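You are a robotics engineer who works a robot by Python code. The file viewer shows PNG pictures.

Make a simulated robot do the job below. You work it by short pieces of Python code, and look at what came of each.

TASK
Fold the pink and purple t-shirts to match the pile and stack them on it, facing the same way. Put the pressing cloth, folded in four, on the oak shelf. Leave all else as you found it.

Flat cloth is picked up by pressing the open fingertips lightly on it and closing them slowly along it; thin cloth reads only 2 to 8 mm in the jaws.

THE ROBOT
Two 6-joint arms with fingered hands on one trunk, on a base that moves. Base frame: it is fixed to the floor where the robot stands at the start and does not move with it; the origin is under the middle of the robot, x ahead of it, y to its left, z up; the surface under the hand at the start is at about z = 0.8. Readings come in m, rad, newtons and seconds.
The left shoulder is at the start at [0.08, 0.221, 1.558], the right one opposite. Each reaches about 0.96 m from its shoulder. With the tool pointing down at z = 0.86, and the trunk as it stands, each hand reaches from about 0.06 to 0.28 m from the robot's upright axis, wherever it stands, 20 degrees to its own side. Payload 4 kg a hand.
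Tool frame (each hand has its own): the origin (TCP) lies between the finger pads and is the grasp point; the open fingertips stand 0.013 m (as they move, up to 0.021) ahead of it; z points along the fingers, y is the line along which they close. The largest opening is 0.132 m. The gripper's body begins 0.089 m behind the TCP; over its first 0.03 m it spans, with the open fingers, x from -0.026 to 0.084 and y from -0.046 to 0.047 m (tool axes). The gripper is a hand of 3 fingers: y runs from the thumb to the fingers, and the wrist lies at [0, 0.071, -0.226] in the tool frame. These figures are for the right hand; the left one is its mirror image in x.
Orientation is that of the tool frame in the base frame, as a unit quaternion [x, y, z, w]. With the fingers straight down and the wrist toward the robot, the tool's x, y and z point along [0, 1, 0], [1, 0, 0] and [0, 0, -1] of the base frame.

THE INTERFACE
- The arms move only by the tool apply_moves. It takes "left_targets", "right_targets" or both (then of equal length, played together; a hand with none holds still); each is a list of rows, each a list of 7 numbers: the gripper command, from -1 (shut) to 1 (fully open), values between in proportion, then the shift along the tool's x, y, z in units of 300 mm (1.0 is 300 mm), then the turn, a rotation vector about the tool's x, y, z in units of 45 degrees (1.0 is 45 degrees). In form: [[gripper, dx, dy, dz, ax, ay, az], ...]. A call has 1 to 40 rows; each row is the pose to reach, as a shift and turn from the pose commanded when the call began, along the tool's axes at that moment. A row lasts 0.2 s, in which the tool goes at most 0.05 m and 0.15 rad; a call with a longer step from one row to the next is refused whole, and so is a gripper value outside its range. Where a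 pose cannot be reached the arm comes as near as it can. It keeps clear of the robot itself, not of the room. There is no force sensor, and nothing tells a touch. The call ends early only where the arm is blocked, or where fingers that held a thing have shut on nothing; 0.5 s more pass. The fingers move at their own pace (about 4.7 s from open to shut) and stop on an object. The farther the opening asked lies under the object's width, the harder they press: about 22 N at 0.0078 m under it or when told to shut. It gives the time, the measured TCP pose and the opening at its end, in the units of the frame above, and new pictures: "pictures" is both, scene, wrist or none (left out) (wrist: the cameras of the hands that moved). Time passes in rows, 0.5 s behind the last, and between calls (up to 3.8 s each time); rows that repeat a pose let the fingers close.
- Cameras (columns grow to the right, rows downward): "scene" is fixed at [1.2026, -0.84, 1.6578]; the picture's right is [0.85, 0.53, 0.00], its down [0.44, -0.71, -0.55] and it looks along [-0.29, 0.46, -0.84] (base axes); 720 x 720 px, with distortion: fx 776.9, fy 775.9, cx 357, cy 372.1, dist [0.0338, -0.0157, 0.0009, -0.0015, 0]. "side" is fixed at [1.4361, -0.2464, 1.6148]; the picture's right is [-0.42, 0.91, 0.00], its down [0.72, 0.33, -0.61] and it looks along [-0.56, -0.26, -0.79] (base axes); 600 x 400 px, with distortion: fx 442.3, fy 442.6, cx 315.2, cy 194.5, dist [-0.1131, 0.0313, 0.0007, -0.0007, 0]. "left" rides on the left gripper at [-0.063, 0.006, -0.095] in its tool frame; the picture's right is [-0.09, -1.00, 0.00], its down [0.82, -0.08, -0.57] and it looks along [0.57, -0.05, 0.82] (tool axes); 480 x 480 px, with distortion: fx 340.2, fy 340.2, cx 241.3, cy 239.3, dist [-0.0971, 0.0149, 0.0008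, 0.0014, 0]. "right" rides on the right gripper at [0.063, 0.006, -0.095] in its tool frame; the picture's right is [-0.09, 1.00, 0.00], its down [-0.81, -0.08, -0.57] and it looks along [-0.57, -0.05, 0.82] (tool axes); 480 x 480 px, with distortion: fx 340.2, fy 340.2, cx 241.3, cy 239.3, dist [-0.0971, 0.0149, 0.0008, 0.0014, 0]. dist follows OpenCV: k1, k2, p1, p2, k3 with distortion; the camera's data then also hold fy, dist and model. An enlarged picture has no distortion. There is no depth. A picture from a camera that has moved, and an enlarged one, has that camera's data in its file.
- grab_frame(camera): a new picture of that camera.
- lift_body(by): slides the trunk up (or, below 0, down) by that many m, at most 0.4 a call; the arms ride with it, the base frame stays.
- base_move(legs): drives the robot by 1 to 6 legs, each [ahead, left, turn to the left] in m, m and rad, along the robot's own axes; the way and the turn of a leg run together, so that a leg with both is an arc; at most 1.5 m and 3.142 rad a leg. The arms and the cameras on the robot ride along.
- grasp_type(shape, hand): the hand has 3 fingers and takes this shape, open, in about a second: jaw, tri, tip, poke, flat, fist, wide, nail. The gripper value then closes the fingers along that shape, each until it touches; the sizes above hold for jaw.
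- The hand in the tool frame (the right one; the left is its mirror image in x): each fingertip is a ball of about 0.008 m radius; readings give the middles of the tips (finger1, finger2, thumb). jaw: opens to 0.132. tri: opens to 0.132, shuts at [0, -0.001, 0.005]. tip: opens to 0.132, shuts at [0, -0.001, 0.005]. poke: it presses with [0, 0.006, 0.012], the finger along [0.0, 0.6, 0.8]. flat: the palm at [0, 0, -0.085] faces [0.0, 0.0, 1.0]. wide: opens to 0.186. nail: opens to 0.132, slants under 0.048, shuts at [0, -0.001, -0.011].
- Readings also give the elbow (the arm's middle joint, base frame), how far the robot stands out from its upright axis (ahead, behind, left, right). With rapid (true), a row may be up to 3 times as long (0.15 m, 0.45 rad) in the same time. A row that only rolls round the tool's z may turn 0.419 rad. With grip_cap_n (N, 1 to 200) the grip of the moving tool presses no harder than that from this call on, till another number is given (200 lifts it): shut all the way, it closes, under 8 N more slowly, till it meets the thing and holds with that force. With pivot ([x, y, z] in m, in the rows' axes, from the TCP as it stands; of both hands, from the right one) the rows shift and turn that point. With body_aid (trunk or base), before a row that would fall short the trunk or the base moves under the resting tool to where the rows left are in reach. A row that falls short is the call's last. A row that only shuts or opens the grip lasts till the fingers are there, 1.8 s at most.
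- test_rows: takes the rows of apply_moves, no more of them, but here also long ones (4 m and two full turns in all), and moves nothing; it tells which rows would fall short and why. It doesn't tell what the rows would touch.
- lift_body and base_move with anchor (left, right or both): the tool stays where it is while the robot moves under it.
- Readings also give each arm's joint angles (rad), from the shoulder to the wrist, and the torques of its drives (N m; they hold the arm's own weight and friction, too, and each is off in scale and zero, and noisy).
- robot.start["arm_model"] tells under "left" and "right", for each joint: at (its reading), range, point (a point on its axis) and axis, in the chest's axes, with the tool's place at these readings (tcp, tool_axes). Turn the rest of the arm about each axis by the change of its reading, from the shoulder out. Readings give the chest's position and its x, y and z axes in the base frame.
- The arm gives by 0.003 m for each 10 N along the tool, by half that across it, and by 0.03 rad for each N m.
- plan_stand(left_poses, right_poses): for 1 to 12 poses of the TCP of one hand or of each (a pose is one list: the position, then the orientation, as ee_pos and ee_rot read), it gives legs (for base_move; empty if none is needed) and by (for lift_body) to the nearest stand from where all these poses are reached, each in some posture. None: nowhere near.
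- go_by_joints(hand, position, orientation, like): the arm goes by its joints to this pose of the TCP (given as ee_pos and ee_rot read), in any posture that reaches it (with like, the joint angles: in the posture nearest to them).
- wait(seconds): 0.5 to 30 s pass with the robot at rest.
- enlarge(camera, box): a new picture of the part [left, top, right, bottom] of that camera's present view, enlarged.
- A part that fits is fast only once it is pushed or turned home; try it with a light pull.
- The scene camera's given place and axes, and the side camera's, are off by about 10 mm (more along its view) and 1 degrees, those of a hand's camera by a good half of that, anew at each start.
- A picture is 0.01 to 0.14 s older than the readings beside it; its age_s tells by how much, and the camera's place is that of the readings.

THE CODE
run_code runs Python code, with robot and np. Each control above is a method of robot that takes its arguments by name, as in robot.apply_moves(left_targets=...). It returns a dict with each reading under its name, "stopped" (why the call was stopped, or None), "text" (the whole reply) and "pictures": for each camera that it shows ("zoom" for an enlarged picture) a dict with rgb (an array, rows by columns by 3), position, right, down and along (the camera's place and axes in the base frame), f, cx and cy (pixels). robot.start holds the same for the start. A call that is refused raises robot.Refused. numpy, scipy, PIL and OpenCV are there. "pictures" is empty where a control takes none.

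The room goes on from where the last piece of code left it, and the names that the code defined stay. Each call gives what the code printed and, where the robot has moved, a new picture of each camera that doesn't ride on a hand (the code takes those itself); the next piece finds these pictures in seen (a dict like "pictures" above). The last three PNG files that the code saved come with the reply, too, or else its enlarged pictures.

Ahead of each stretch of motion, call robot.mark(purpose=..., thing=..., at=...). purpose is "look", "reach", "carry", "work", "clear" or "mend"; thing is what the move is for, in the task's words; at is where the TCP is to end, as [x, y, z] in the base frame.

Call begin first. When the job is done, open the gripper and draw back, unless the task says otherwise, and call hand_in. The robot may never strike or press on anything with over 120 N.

Request:
begin()

```text
The code runs in /workdir/runs/start0.
clock: 0.0
left_ee_pos: [0.5619, -0.0817, 0.9856]
left_ee_rot: [0.707, 0.707, 0.001, -0.002]
left_grip_width: 0.1319
left_shape: jaw
left_fingertips: [[-0.0116, 0.0737, 0.0053], [0.0115, 0.0742, 0.005], [-0.0001, -0.0745, 0.0042]]
left_joint angles: [-0.503, 0.845, 0.0, 0.466, 0.335, -1.925, 0.52]
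left_joint torques: [-1.62, 21.97, 0.56, 8.0, 0.15, -0.17, 0.05]
left_elbow: [0.348, 0.073, 1.338]
right_ee_pos: [0.6004, -0.2225, 0.9428]
right_ee_rot: [0.707, 0.707, -0.001, -0.001]
right_grip_width: 0.1319
right_shape: jaw
right_fingertips: [[0.0125, 0.0738, 0.0052], [-0.0116, 0.0747, 0.0049], [0.0003, -0.0751, 0.0041]]
right_joint angles: [0.002, 0.677, 0.0, 0.649, -0.002, -2.025, -0.002]
right_joint torques: [-1.01, 20.91, -0.6, 5.03, -0.07, -0.42, 0.0]
right_elbow: [0.345, -0.221, 1.29]
trunk travel left (down, up): [-0.811, 0.029]
robot x, y, heading: [0.0023, -0.0009, -0.002]
stands out: [0.73, 0.29, 0.32, 0.29]
chest position: [0.0055, -0.0014, 1.5583]
chest axes: [[1.0, 0.0, -0.0035], [0.0, 1.0, 0.0009], [0.0035, -0.0009, 1.0]]
at 0 s; pictures: scene, side
```

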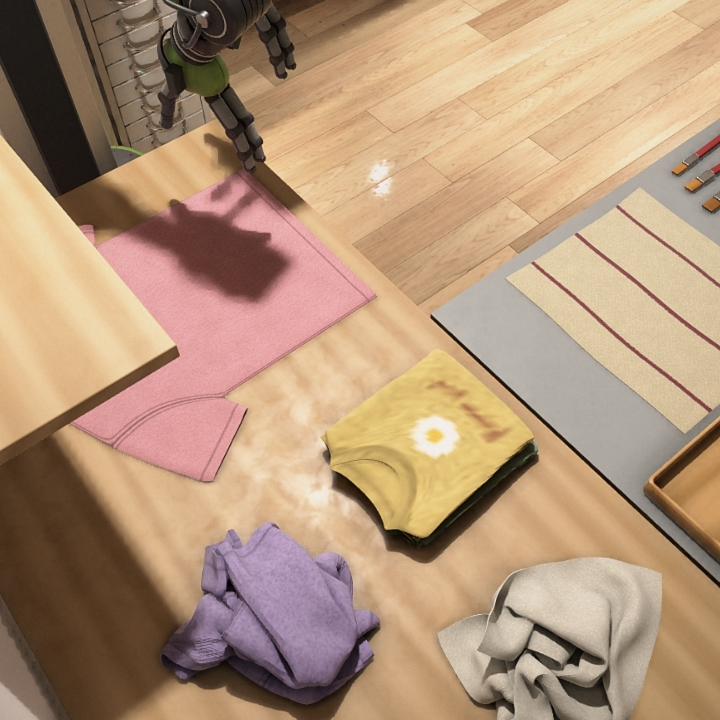

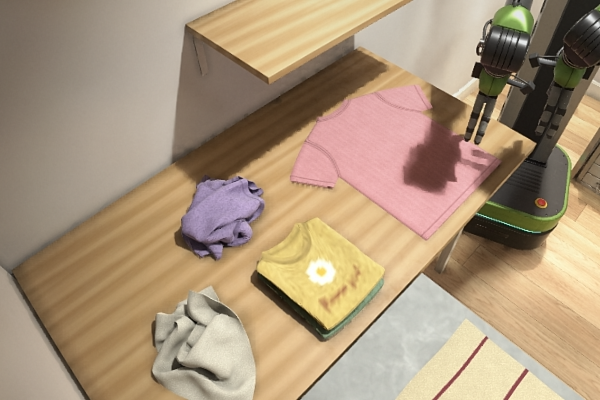

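```python
import numpy as np, cv2
from PIL import Image
print(robot.start.keys())
print(robot.start['text'] if 'text' in robot.start else '')
for k,v in robot.start['pictures'].items():
    print(k,{a:b for a,b in v.items() if a!='rgb'})
print(robot.start['arm_model'])
r=robot.grab_frame(camera='left'); print({a:b for a,b in r['pictures']['left'].items() if a!='rgb'}); Image.fromarray(r['pictures']['left']['rgb']).save('l.png')
r=robot.grab_frame(camera='right'); Image.fromarray(r['pictures']['right']['rgb']).save('r.png')
```

```text
dict_keys(['stopped', 'text', 'clock', 'left_ee_pos', 'left_ee_rot', 'left_grip_width', 'left_shape', 'left_fingertips', 'left_joint angles', 'left_joint torques', 'left_elbow', 'right_ee_pos', 'right_ee_rot', 'right_grip_width', 'right_shape', 'right_fingertips', 'right_joint angles', 'right_joint torques', 'right_elbow', 'trunk travel left (down, up)', 'robot x, y, heading', 'stands out', 'chest position', 'chest axes', 'pictures', 'arm_model'])
clock: 0.0
left_ee_pos: [0.5619, -0.0817, 0.9856]
left_ee_rot: [0.707, 0.707, 0.001, -0.002]
left_grip_width: 0.1319
left_shape: jaw
left_fingertips: [[-0.0116, 0.0737, 0.0053], [0.0115, 0.0742, 0.005], [-0.0001, -0.0745, 0.0042]]
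left_joint angles: [-0.503, 0.845, 0.0, 0.466, 0.335, -1.925, 0.52]
left_joint torques: [-1.62, 21.97, 0.56, 8.0, 0.15, -0.17, 0.05]
left_elbow: [0.348, 0.073, 1.338]
right_ee_pos: [0.6004, -0.2225, 0.9428]
right_ee_rot: [0.707, 0.707, -0.001, -0.001]
right_grip_width: 0.1319
right_shape: jaw
right_fingertips: [[0.0125, 0.0738, 0.0052], [-0.0116, 0.0747, 0.0049], [0.0003, -0.0751, 0.0041]]
right_joint angles: [0.002, 0.677, 0.0, 0.649, -0.002, -2.025, -0.002]
right_joint torques: [-1.01, 20.91, -0.6, 5.03, -0.07, -0.42, 0.0]
right_elbow: [0.345, -0.221, 1.29]
trunk travel left (down, up): [-0.811, 0.029]
robot x, y, heading: [0.0023, -0.0009, -0.002]
stands out: [0.73, 0.29, 0.32, 0.29]
chest position: [0.0055, -0.0014, 1.5583]
chest axes: [[1.0, 0.0, -0.0035], [0.0, 1.0, 0.0009], [0.0035, -0.0009, 1.0]]
scene {'position': array([ 1.2026, -0.84  ,  1.6578]), 'right': array([0.8499, 0.527 , 0.    ]), 'down': array([ 0.4417, -0.7123, -0.5454]), 'along': array([-0.2874,  0.4635, -0.8382]), 'f': 776.9, 'cx': 357.0, 'cy': 372.1, 'fy': 775.9, 'dist': array([ 0.0338, -0.0157,  0.0009, -0.0015,  0.    ]), 'model': 'radial', 'age_s': 0.096}
right {'position': array([ 0.6066, -0.1598,  1.0377]), 'right': array([ 0.9958, -0.0908, -0.0044]), 'down': array([-0.0717, -0.8152,  0.5749]), 'along': array([-0.0557, -0.5721, -0.8182]), 'f': 340.2, 'cx': 241.3, 'cy': 239.3, 'fy': 340.2, 'dist': array([-0.0971,  0.0149,  0.0008,  0.0014,  0.    ]), 'model': 'radial', 'age_s': 0.103}
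left {'position': array([ 0.5681, -0.1447,  1.0803]), 'right': array([-0.9956, -0.0944,  0.0035]), 'down': array([-0.075 ,  0.8126,  0.578 ]), 'along': array([-0.0574,  0.5751, -0.816 ]), 'f': 340.2, 'cx': 241.3, 'cy': 239.3, 'fy': 340.2, 'dist': array([-0.0971,  0.0149,  0.0008,  0.0014,  0.    ]), 'model': 'radial', 'age_s': 0.074}
side {'position': array([ 1.4361, -0.2464,  1.6148]), 'right': array([-0.4182,  0.9083,  0.    ]), 'down': array([ 0.7173,  0.3303, -0.6135]), 'along': array([-0.5572, -0.2566, -0.7897]), 'f': 442.3, 'cx': 315.2, 'cy': 194.5, 'fy': 442.6, 'dist': array([-0.1131,  0.0313,  0.0007, -0.0007,  0.    ]), 'model': 'radial', 'age_s': 0.093}
{'left': {'at': [-0.50318, 0.84491, 0.0, 0.46635, 0.33493, -1.9251, 0.52081], 'range': [[-1.8675, 1.8675], [-1.15192, 2.16421], [0.0, 0.0], [0.03491, 2.56563], [-2.86234, 2.86234], [-2.00713, 2.00713], [-3.00197, 3.00197]], 'point': [[0.0741, 0.2223, 0.1038], [0.0745, 0.2222, 0.0002], [0.1485, 0.1816, -0.0742], [0.3431, 0.0747, -0.2192], [0.4274, 0.0283, -0.2837], [0.6245, -0.0801, -0.3426], [0.5798, -0.0801, -0.3964]], 'axis': [[-0.0035, 0.0009, 1.0], [-0.4822, -0.8761, -0.0009], [0.0, 0.0, 0.0], [-0.4822, -0.8761, -0.0009], [-0.8476, 0.4663, 0.2532], [-0.3826, -0.8678, 0.3172], [0.6389, -0.0005, 0.7693]], 'slides': [False, False, False, False, False, False, False], 'tcp': [0.555, -0.08, -0.5685], 'tool_axes': [[-0.0003, 1.0, 0.0009], [1.0, 0.0003, 0.005], [0.005, 0.0009, -1.0]]}, 'right': {'at': [0.00122, 0.67789, 0.0, 0.64979, -0.00157, -2.02476, -0.00157], 'range': [[-1.8675, 1.8675], [-1.15192, 2.16421], [0.0, 0.0], [0.03491, 2.56563], [-2.86234, 2.86234], [-2.00713, 2.00713], [-3.00197, 3.00197]], 'point': [[0.0741, -0.2193, 0.1042], [0.0745, -0.2194, 0.0006], [0.1454, -0.2196, -0.0868], [0.3402, -0.22, -0.2667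], [0.4375, -0.2201, -0.3296], [0.6634, -0.2205, -0.3848], [0.6187, -0.2206, -0.4386]], 'axis': [[0.0035, -0.0009, -1.0], [-0.0012, -1.0, 0.0009], [0.0, 0.0, 0.0], [-0.0012, -1.0, 0.0009], [0.9714, -0.0013, -0.2374], [-0.0008, -1.0, 0.0025], [-0.6393, -0.0014, -0.7689]], 'slides': [False, False, False, False, False, False, False], 'tcp': [0.5937, -0.2208, -0.6107], 'tool_axes': [[-0.0004, 1.0, -0.0015], [1.0, 0.0004, 0.0045], [0.0045, -0.0015, -1.0]]}}
{'position': array([ 0.5681, -0.1447,  1.0803]), 'right': array([-0.9956, -0.0944,  0.0035]), 'down': array([-0.075 ,  0.8126,  0.578 ]), 'along': array([-0.0574,  0.5751, -0.816 ]), 'f': 340.2, 'cx': 241.3, 'cy': 239.3, 'fy': 340.2, 'dist': array([-0.0971,  0.0149,  0.0008,  0.0014,  0.    ]), 'model': 'radial', 'age_s': 0.074}
at 0 s; pictures: l.png, r.png
```

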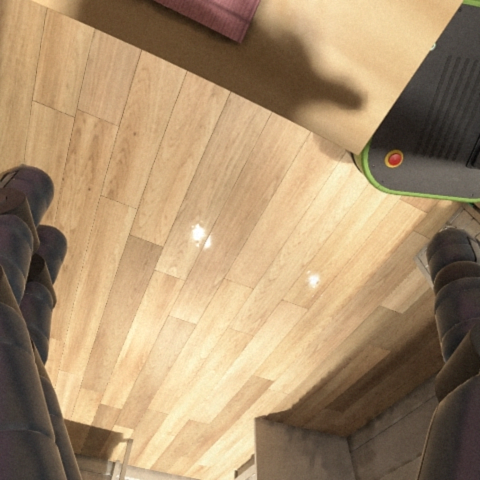

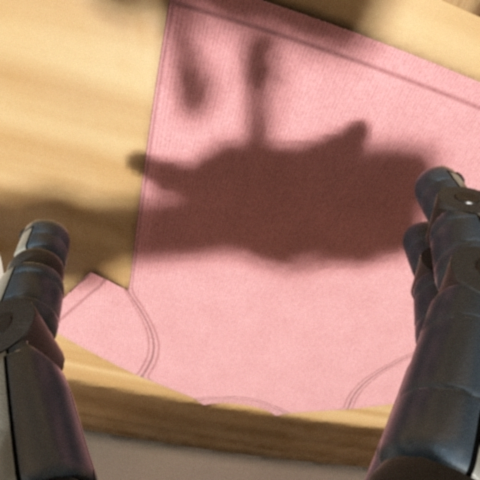

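```python
from scipy.spatial.transform import Rotation as Rot
from PIL import ImageDraw
np.set_printoptions(precision=4,suppress=True,linewidth=160)
def Kof(c): return np.array([[c['f'],0,c['cx']],[0,c.get('fy',c['f']),c['cy']],[0,0,1.]])
def Rof(c): return np.array([c['right'],c['down'],c['along']],float)
def proj(c,P):
    P=np.atleast_2d(np.array(P,float)); q=(P-c['position'])@Rof(c).T
    x=q[:,0]/q[:,2]; y=q[:,1]/q[:,2]
    d=c.get('dist'); 
    if d is not None:
        k1,k2,p1,p2,k3=d; r2=x*x+y*y; f=1+k1*r2+k2*r2*r2+k3*r2**3
        xd=x*f+2*p1*x*y+p2*(r2+2*x*x); yd=y*f+p1*(r2+2*y*y)+2*p2*x*y
        bad=(r2>2.0)|(q[:,2]<0.01); x,y=xd,yd; x=np.where(bad,-99,x)
    return np.stack([c['f']*x+c['cx'],c.get('fy',c['f'])*y+c['cy']],1)
def ray(c,uv):
    uv=np.array(uv,float).reshape(-1,1,2)
    d=c.get('dist'); n=cv2.undistortPoints(uv,Kof(c),None if d is None else np.array(d,float)).reshape(-1,2)
    v=np.c_[n,np.ones(len(n))]@Rof(c); return v/np.linalg.norm(v,axis=1,keepdims=True)
def unproj(c,uv,z=0.8):
    v=ray(c,uv); t=(z-c['position'][2])/v[:,2]; return c['position']+v*t[:,None]
def tri(obs):
    A=np.zeros((3,3));b=np.zeros(3)
    for c,uv in obs:
        v=ray(c,uv)[0]; M=np.eye(3)-np.outer(v,v); A+=M; b+=M@c['position']
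    p=np.linalg.solve(A,b)
    return p,[np.linalg.norm(np.cross(p-c['position'],ray(c,uv)[0])) for c,uv in obs]
def ortho(c,x0,x1,y0,y1,z=0.8,s=800,grid=0.1):
    xs=x0+np.arange(int((x1-x0)*s))/s; ys=y1-np.arange(int((y1-y0)*s))/s
    X,Y=np.meshgrid(xs,ys); uv=proj(c,np.c_[X.ravel(),Y.ravel(),np.full(X.size,z)]).astype(np.float32)
    im=cv2.remap(c['rgb'],uv[:,0].reshape(X.shape),uv[:,1].reshape(X.shape),cv2.INTER_CUBIC)
    im=Image.fromarray(im); d=ImageDraw.Draw(im,'RGBA')
    if grid:
        for g in np.arange(np.ceil(x0/grid)*grid,x1,grid):
            d.line([((g-x0)*s,0),((g-x0)*s,im.size[1])],fill=(0,0,255,70)); d.text(((g-x0)*s+2,2),'%.2f'%g,fill=(0,0,255,255))
        for g in np.arange(np.ceil(y0/grid)*grid,y1,grid):
            d.line([(0,(y1-g)*s),(im.size[0],(y1-g)*s)],fill=(0,0,255,70)); d.text((2,(y1-g)*s+2),'%.2f'%g,fill=(0,0,255,255))
    return im
S0=robot.start['pictures']
ortho(S0['scene'],0.1,1.9,-1.2,0.5,s=600).save('a.png')
ortho(S0['side'],0.1,1.9,-1.2,0.5,s=600).save('b.png')
```

```text
at 0 s; pictures: a.png, b.png
```

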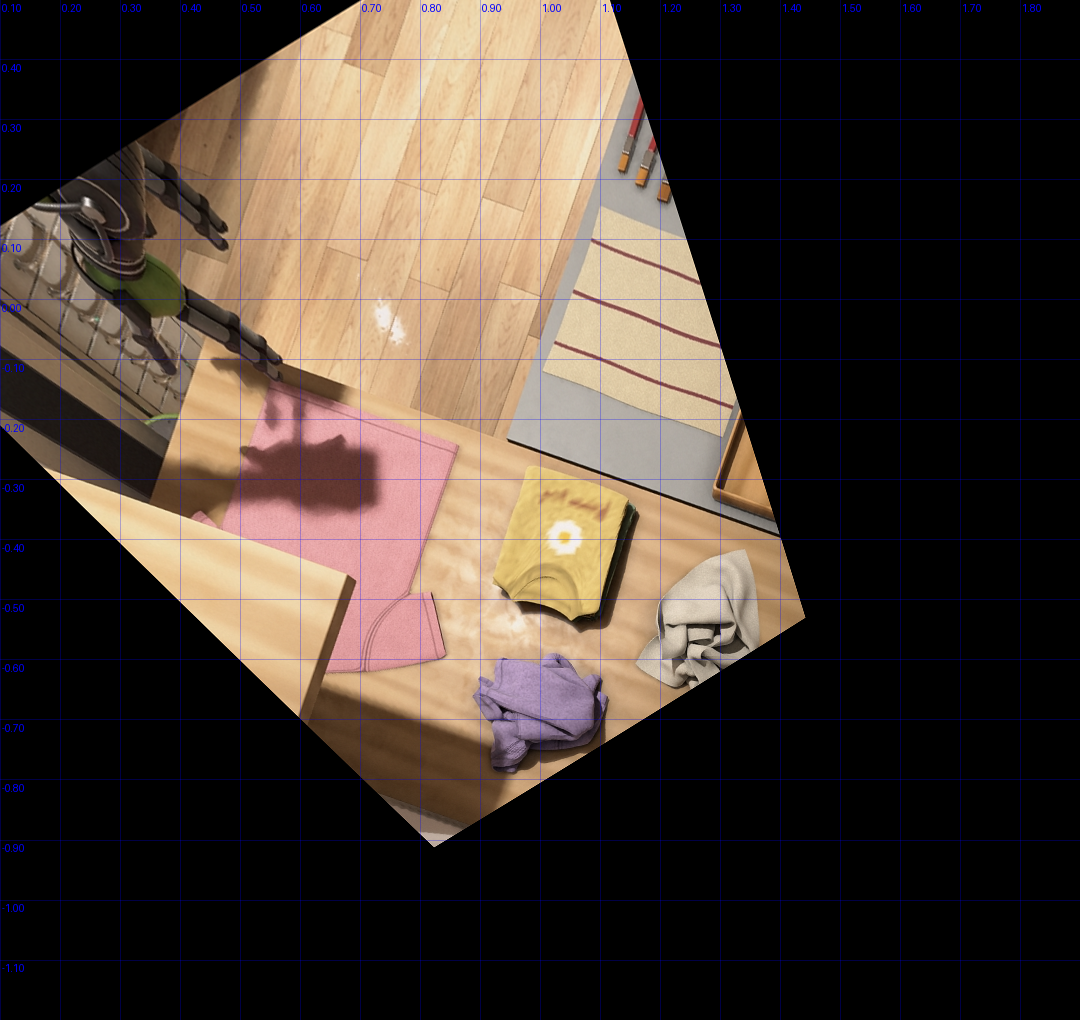

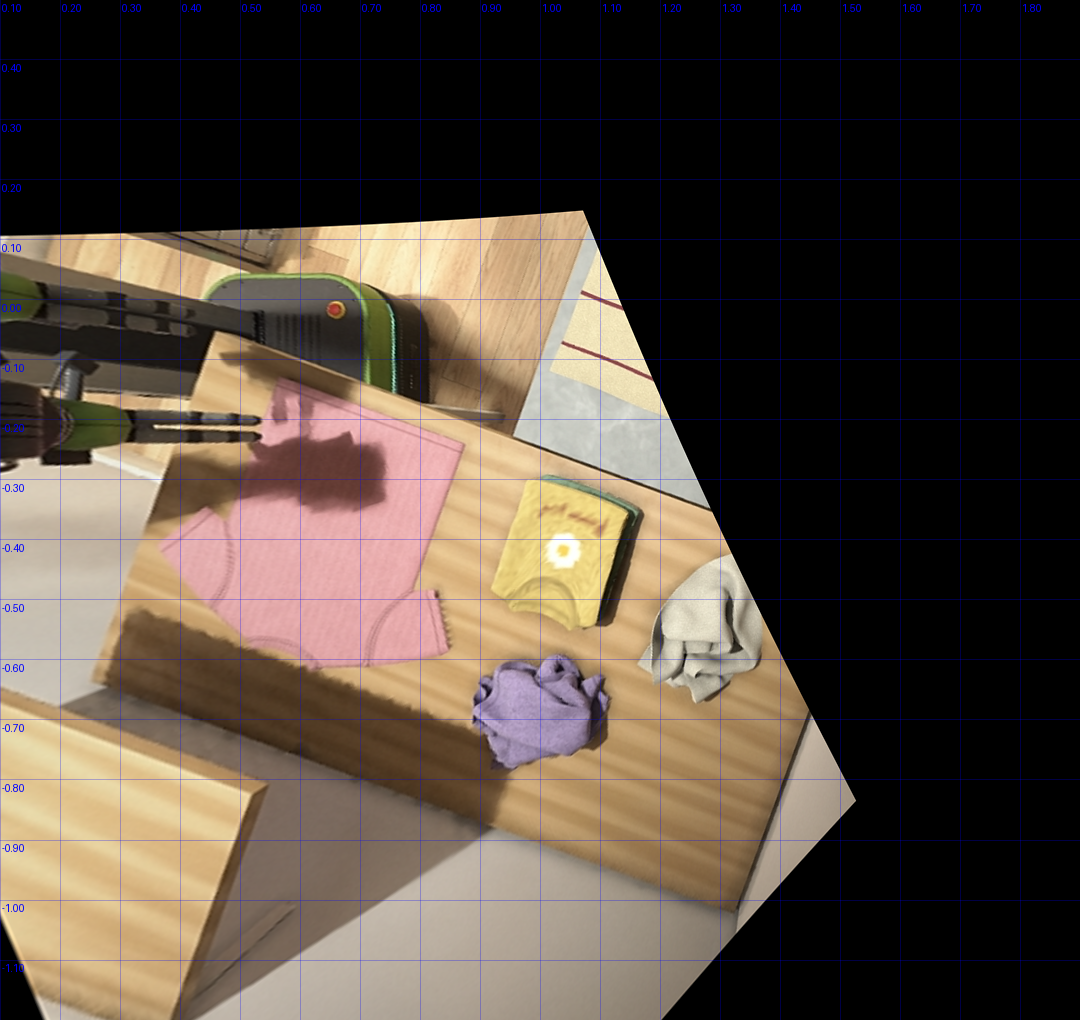

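```python
def zoom(cam,box,name):
    r=robot.enlarge(camera=cam,box=box); p=r['pictures']['zoom']; Image.fromarray(p['rgb']).save(name); return p
z1=zoom('scene',[300,330,560,590],'a.png')
z2=zoom('scene',[420,480,700,720],'b.png')
z3=zoom('scene',[420,100,720,460],'c.png')
print({a:b for a,b in z1.items() if a!='rgb'}, z1['rgb'].shape)
```

```text
{'position': array([ 1.2026, -0.84  ,  1.6578]), 'right': array([0.8499, 0.527 , 0.    ]), 'down': array([ 0.4417, -0.7123, -0.5454]), 'along': array([-0.2874,  0.4635, -0.8382]), 'f': 2153.0, 'cx': 157.8, 'cy': 117.0, 'age_s': 0.096} (720, 720, 3)
at 0 s; pictures: a.png, b.png, c.png
```

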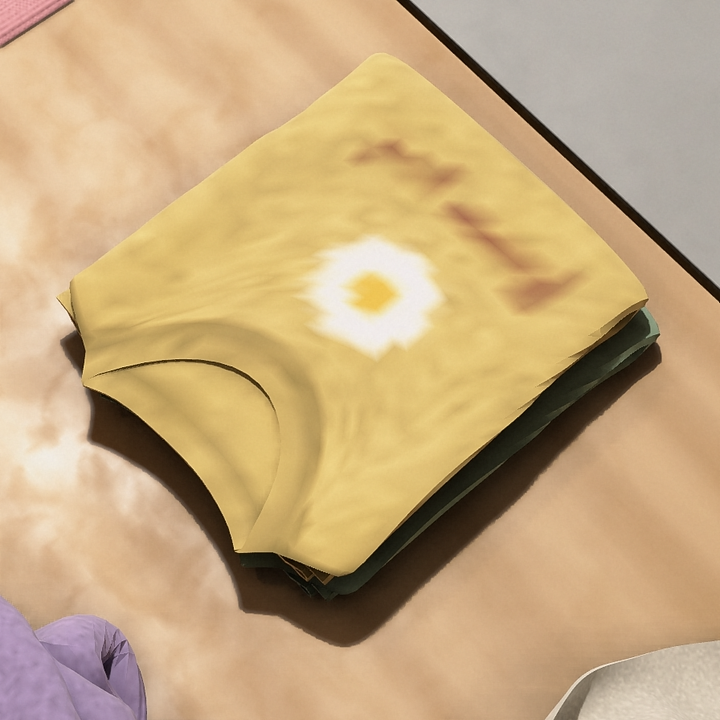

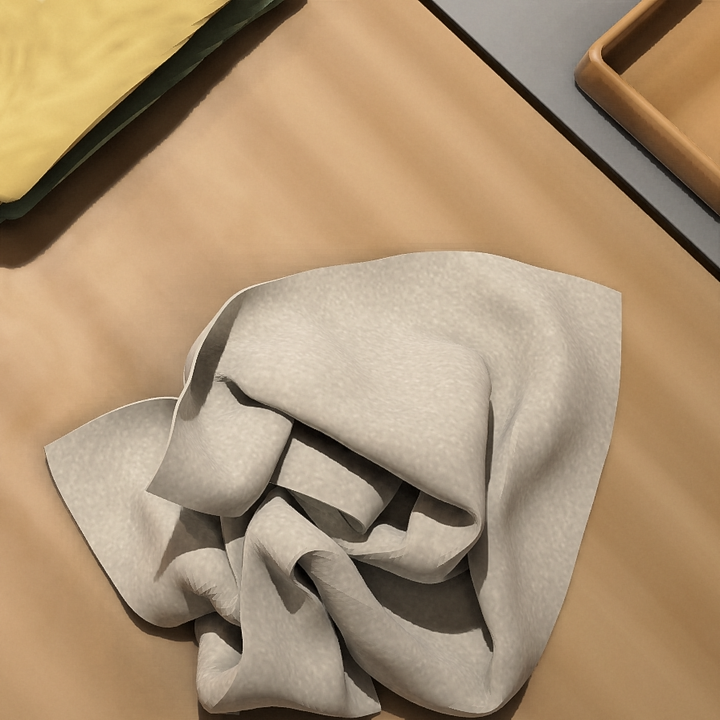

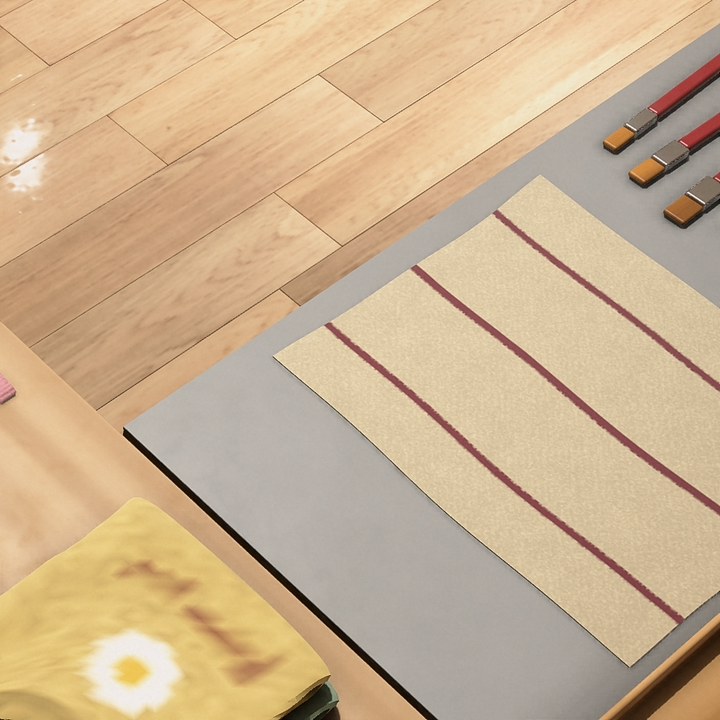

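```python
z4=zoom('side',[240,200,400,360],'a.png')
z5=zoom('scene',[140,490,400,720],'b.png')
z6=zoom('side',[270,50,530,260],'c.png')
```

```text
at 0 s; pictures: a.png, b.png, c.png
```

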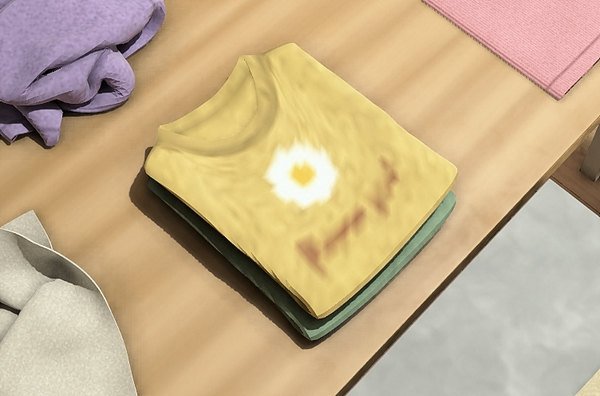

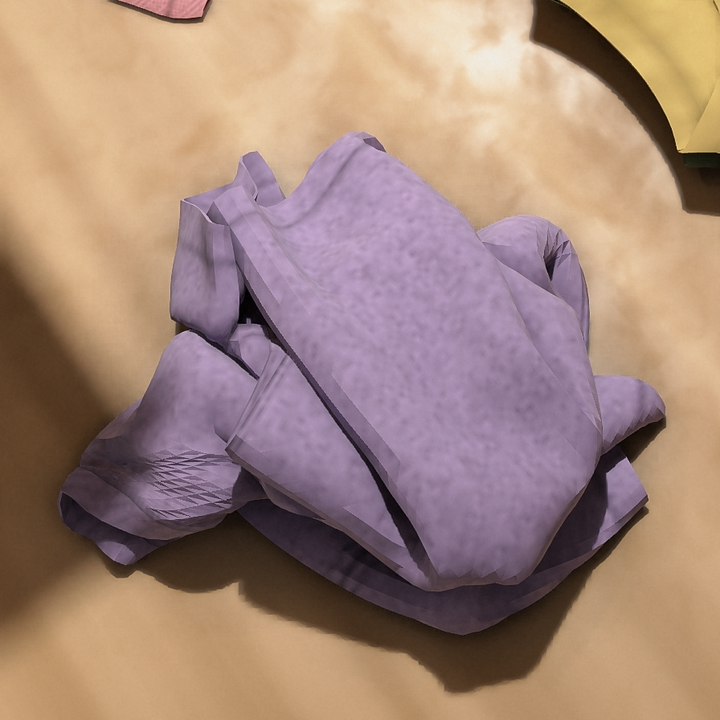

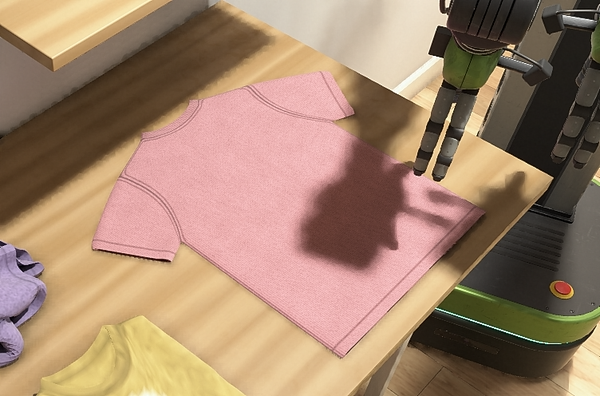

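```python
sc,sd=S0['scene'],S0['side']
print('shelf corner top',tri([(sc,(177,346)),(sd,(268,79))]))
print('shelf corner bot',tri([(sc,(179,355)),(sd,(269,84))]))
print('hem corner',tri([(sc,(377,296)),(sd,(426,239))]))
print('hem corner2',tri([(sc,(244,168)),(sd,(501,160))]))
print('sleeve',tri([(sc,(213,481)),(sd,(290,180))]))
print('table corner',tri([(sc,(217,119)),(sd,(535,143))]))
print('side table corner',tri([(sc,(431,314)),(sd,(423,273))]))
print('flower',tri([(z1,(374,292)),(z4,(302,175))]))
for a,b in [((383,53),(458,170)),((648,298),(319,316)),((70,283),(295,43)),((345,574),(146,150)),((84,380),(244,56)),((238,551),(160,127))]:
    print('pile',tri([(z1,a),(z4,b)]))
print(unproj(sd,[(535,143),(360,48),(12,272),(300,398),(90,398)],0.8))
za=zoom('side',[150,0,450,200],'a.png')
zb=zoom('side',[400,0,600,300],'b.png')
zc=zoom('scene',[0,0,320,320],'c.png')
```

```text
shelf corner top (array([ 0.8741, -0.5986,  1.1139]), [np.float64(0.0020447218453847954), np.float64(0.002044721845384938)])
shelf corner bot (array([ 0.8728, -0.5989,  1.1008]), [np.float64(0.0013309587639492942), np.float64(0.0013309587639490968)])
hem corner (array([ 0.8648, -0.2395,  0.7939]), [np.float64(0.002245185906718898), np.float64(0.0022451859067187828)])
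hem corner2 (array([ 0.5491, -0.1263,  0.7907]), [np.float64(0.0026961691873752386), np.float64(0.0026961691873750183)])
sleeve (array([ 0.8404, -0.5878,  0.7917]), [np.float64(0.00013817016026284598), np.float64(0.00013817016026304577)])
table corner (array([ 0.4348, -0.0484,  0.783 ]), [np.float64(0.003270888224552201), np.float64(0.0032708882245523463)])
side table corner (array([ 0.9429, -0.2212,  0.7852]), [np.float64(0.0025826868702055125), np.float64(0.0025826868702056144)])
flower (array([ 1.0489, -0.4095,  0.826 ]), [np.float64(0.003121267952243234), np.float64(0.003121267952243245)])
pile (array([ 0.9908, -0.295 ,  0.8251]), [np.float64(0.0027945277036484904), np.float64(0.0027945277036483195)])
pile (array([ 1.1519, -0.3492,  0.8267]), [np.float64(0.0028917628511628143), np.float64(0.002891762851162915)])
pile (array([ 0.9293, -0.4718,  0.8193]), [np.float64(0.0010831595051427306), np.float64(0.0010831595051425623)])
pile (array([ 1.0969, -0.5325,  0.8436]), [np.float64(0.003780776095777601), np.float64(0.0037807760957774823)])
pile (array([ 0.9601, -0.5079,  0.8177]), [np.float64(0.0013172436887163978), np.float64(0.001317243688716892)])
pile (array([ 1.0564, -0.5402,  0.819 ]), [np.float64(0.001361582997475445), np.float64(0.0013615829974751466)])
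[[ 0.4601 -0.0539  0.8   ]
 [ 0.262  -0.6291  0.8   ]
 [ 1.3253 -1.0155  0.8   ]
 [ 1.2811 -0.3469  0.8   ]
 [ 1.4458 -0.6838  0.8   ]]
at 0 s; pictures: a.png, b.png, c.png
```

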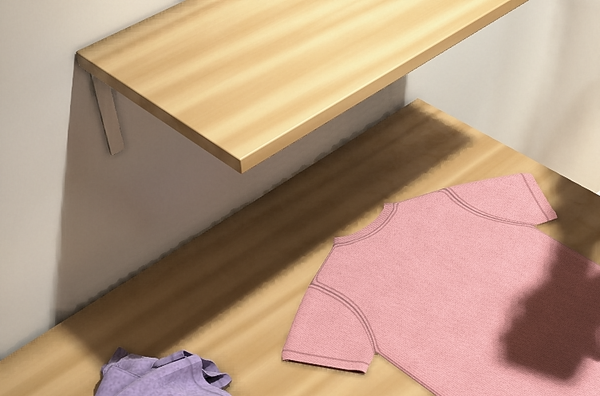

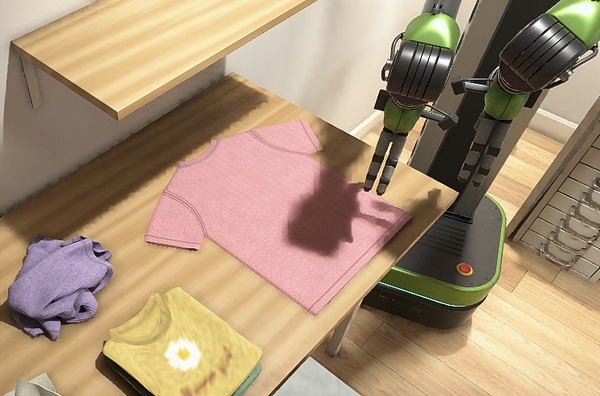

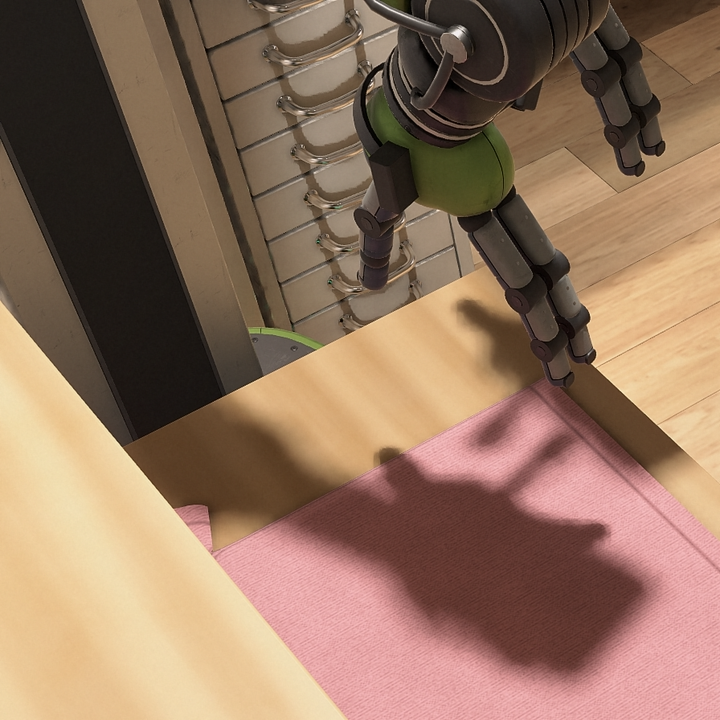

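```python
TH=np.radians(-110.0); O=np.array([0.450,-0.053,0.])
RT=Rot.from_euler('z',TH).as_matrix()   # table frame -> base
def T2B(p): return np.array(p,float)@RT.T+O
def B2T(p): return (np.array(p,float)-O)@RT
def orthoT(c,X0,X1,Y0,Y1,z=0.79,s=800,grid=0.1):
    # image: up = +X (wall), left = +Y
    Ys=Y1-np.arange(int((Y1-Y0)*s))/s; Xs=X1-np.arange(int((X1-X0)*s))/s
    Y,X=np.meshgrid(Ys,Xs); uv=proj(c,T2B(np.c_[X.ravel(),Y.ravel(),np.full(X.size,z)])).astype(np.float32)
    im=cv2.remap(c['rgb'],uv[:,0].reshape(X.shape),uv[:,1].reshape(X.shape),cv2.INTER_CUBIC)
    im=Image.fromarray(im); d=ImageDraw.Draw(im,'RGBA')
    if grid:
        for g in np.arange(np.ceil(Y0/grid)*grid,Y1,grid):
            d.line([((Y1-g)*s,0),((Y1-g)*s,im.size[1])],fill=(0,0,255,50)); d.text(((Y1-g)*s+2,2),'Y%.2f'%g,fill=(0,60,255,255))
        for g in np.arange(np.ceil(X0/grid)*grid,X1,grid):
            d.line([(0,(X1-g)*s),(im.size[0],(X1-g)*s)],fill=(0,0,255,50)); d.text((2,(X1-g)*s+2),'X%.2f'%g,fill=(0,60,255,255))
    return im
print('robot',B2T([0,0,0]))
lc=S0['left']; rc=S0['right']
orthoT(lc,-2.5,0.8,-1.6,1.6,z=0,s=300,grid=0.2).save('a.png')
orthoT(zb,-1.2,0.8,-1.2,1.0,z=0,s=400,grid=0.2).save('b.png')
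orthoT(sc,-2.0,0.8,-1.4,1.2,z=0,s=350,grid=0.2).save('c.png')
print('leg foot',B2T(unproj(zb,[(332,353)],0)))
print('shelf',B2T(unproj(za,[(241,160),(76,52),(530,0)],1.114)), B2T(unproj(sc,[(177,346),(0,135),(0,452)],1.114)))
```

```text
robot [ 0.1041 -0.441   0.    ]
leg foot [[0.0845 0.0209 0.    ]]
shelf [[0.3685 0.5841 1.114 ]
 [0.6358 0.5857 1.114 ]
 [0.3526 0.1495 1.114 ]] [[0.3673 0.5827 1.114 ]
 [0.3715 0.2415 1.114 ]
 [0.5269 0.5851 1.114 ]]
at 0 s; pictures: a.png, b.png, c.png
```

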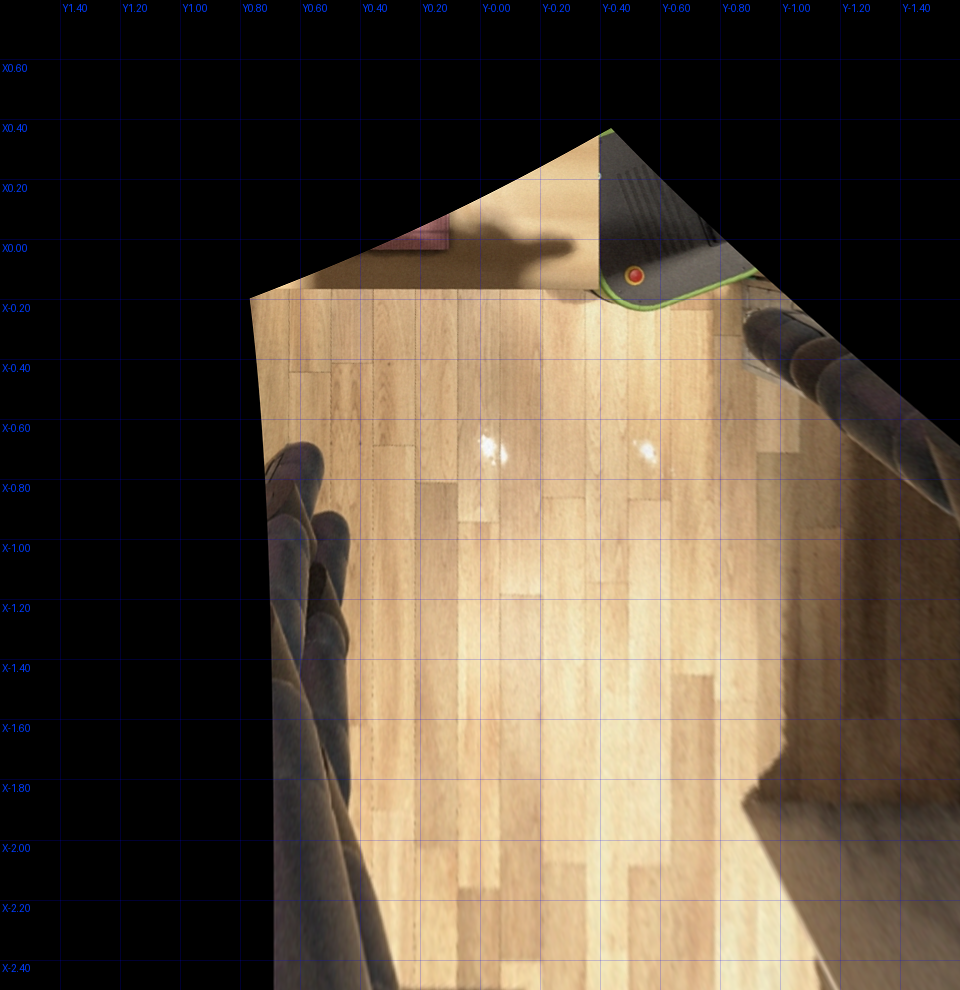

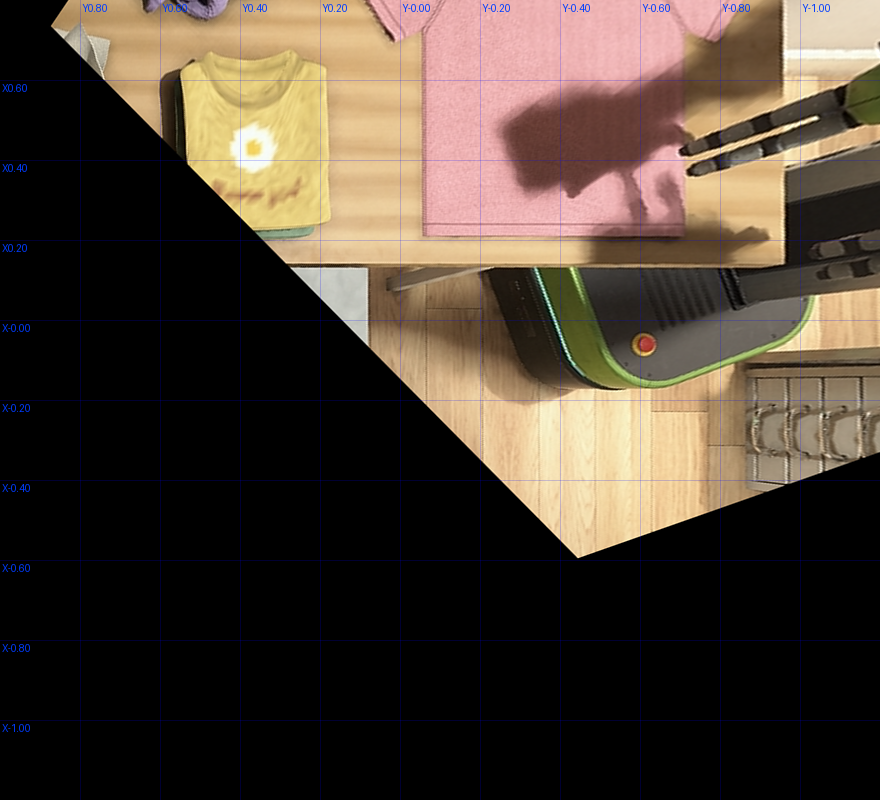

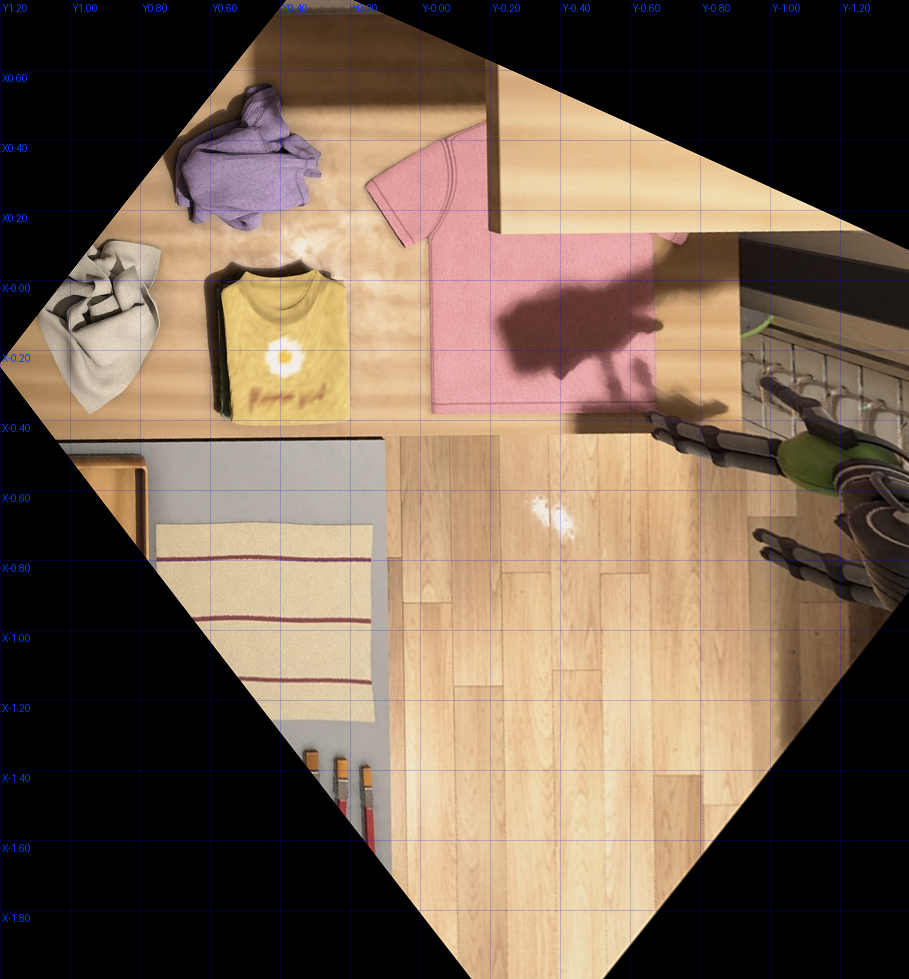

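```python
AM=robot.start['arm_model']
IDX=[0,1,3,4,5,6]
def rotm(a,t):
    K=np.array([[0,-a[2],a[1]],[a[2],0,-a[0]],[-a[1],a[0],0]]); return np.eye(3)+np.sin(t)*K+(1-np.cos(t))*K@K
ARM={}
for h in ('left','right'):
    m=AM[h]; ax=np.array(m['axis'])[IDX]; ax/=np.linalg.norm(ax,axis=1,keepdims=True)
    ARM[h]=dict(at=np.array(m['at'])[IDX],rng=np.array(m['range'])[IDX],pt=np.array(m['point'])[IDX],ax=ax,tcp=np.array(m['tcp']),R=Rot.from_matrix(np.array(m['tool_axes']).T).as_matrix())
def fk(h,q):
    A=ARM[h]; R=np.eye(3); t=np.zeros(3); pts=[];axs=[]
    for i in range(6):
        pts.append(R@A['pt'][i]+t); axs.append(R@A['ax'][i])
        Ri=rotm(A['ax'][i],q[i]-A['at'][i]); ti=A['pt'][i]-Ri@A['pt'][i]
        t=R@ti+t; R=R@Ri
    return R@A['tcp']+t,R@A['R'],np.array(pts),np.array(axs)
def ik(h,p,R,q0,it=60):
    A=ARM[h]; q=np.array(q0,float)
    for k in range(it):
        pp,RR,pts,axs=fk(h,q); e=np.r_[p-pp,0.3*Rot.from_matrix(R@RR.T).as_rotvec()]
        if np.linalg.norm(e)<2e-4: break
        J=np.vstack([np.cross(axs,pp-pts).T,0.3*axs.T])
        dq=J.T@np.linalg.solve(J@J.T+1e-4*np.eye(6),e); n=np.abs(dq).max()
        if n>0.4: dq*=0.4/n
        q=np.clip(q+dq,A['rng'][:,0],A['rng'][:,1])
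    return q,np.linalg.norm(e)
def Rz(d): return Rot.from_euler('z',d,degrees=True).as_matrix()
def Rdown(ydeg,lean=None,leandeg=0):
    # tool down, tool y pointing to heading ydeg (table frame); wrist leaned toward heading `lean` by leandeg
    y=np.array([np.cos(np.radians(ydeg)),np.sin(np.radians(ydeg)),0]); z=np.array([0,0,-1.]); R=np.c_[np.cross(y,z),y,z]
    if leandeg:
        d=np.array([np.cos(np.radians(lean)),np.sin(np.radians(lean)),0]); R=rotm(np.cross([0,0,1.],d),np.radians(leandeg))@R
    return R
def stand_tf(st):  # st=(X,Y,heading deg,chest z)
    R=Rz(st[2]); return R,np.array([st[0],st[1],st[3]])+R@np.array([0.003,0,0])
def spheres(h,q,st,w=0.05):
    Rc,pc=stand_tf(st); p,R,pts,axs=fk(h,q); p=Rc@p+pc; R=Rc@R; pts=pts@Rc.T+pc
    S=[]
    for t in np.linspace(0,1,7): S.append((*(pts[1]*(1-t)+pts[2]*t),0.07))
    for t in np.linspace(0,1,8)[1:]: S.append((*(pts[2]*(1-t)+pts[4]*t),0.06))
    sx=1 if h=='right' else -1
    for c,r in [((0,0.035,-0.18),0.05),((0,0,-0.125),0.048),((sx*0.063,0.006,-0.105),0.026),((0,0.035,-0.07),0.025),((0,-0.035,-0.07),0.02),((0,w/2+0.018,-0.03),0.022),((0,-w/2-0.018,-0.03),0.015)]:
        S.append((*(p+R@np.array(c)),r))
    return np.array(S)
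BOX={'shelf':([0.365,-0.05,1.092],[0.64,0.587,1.116]),'wall':([0.625,-2,0],[1,2,3]),'wall2':([-1,1.15,0],[1,2,3]),'table':([0,0,0.7],[0.62,1.14,0.79])}
def boxd(S,b):
    lo,hi=np.array(b[0]),np.array(b[1]); d=np.maximum(np.maximum(lo-S[:,:3],S[:,:3]-hi),0); return (np.linalg.norm(d,axis=1)-S[:,3]).min()
def pair(S1,S2): return (np.linalg.norm(S1[:,None,:3]-S2[None,:,:3],axis=2)-S1[:,None,3]-S2[None,:,3]).min()
def solve(h,p,R,st,q0=None):
    Rc,pc=stand_tf(st); pl=Rc.T@(np.array(p)-pc); Rl=Rc.T@R
    if q0 is not None: return ik(h,pl,Rl,q0)
    best=None; A=ARM[h]
    wr=pl+Rl@np.array([0,0.071,-0.226]); az=np.arctan2(wr[1]-A['pt'][0][1],wr[0]-A['pt'][0][0]); q1=az if h=='left' else -az
    for q7 in (0,1.5,-1.5,2.6,-2.6):
        q,e=ik(h,pl,Rl,[q1,0.7,0.7,0,-1.4,q7],it=30)
        if e<1e-3 and q[4]<0: return q,e
        if best is None or e<best[1]: best=(q,e)
    return best
print(fk('right',np.array(robot.start['right_joint angles'])[IDX])[0]+robot.start['chest position'])
z7=zoom('scene',[40,140,400,500],'c.png')
orthoT(z7,-0.03,0.55,-0.02,0.62,z=0.792,s=1500,grid=0.05).save('a.png')
orthoT(z6,-0.03,0.55,-0.02,0.62,z=0.792,s=1500,grid=0.05).save('b.png')
orthoT(z1,-0.03,0.35,0.5,0.85,z=0.824,s=2000,grid=0.05).save('c.png')
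```

```text
[ 0.5983 -0.2227  0.947 ]
at 0 s; pictures: a.png, b.png, c.png
```

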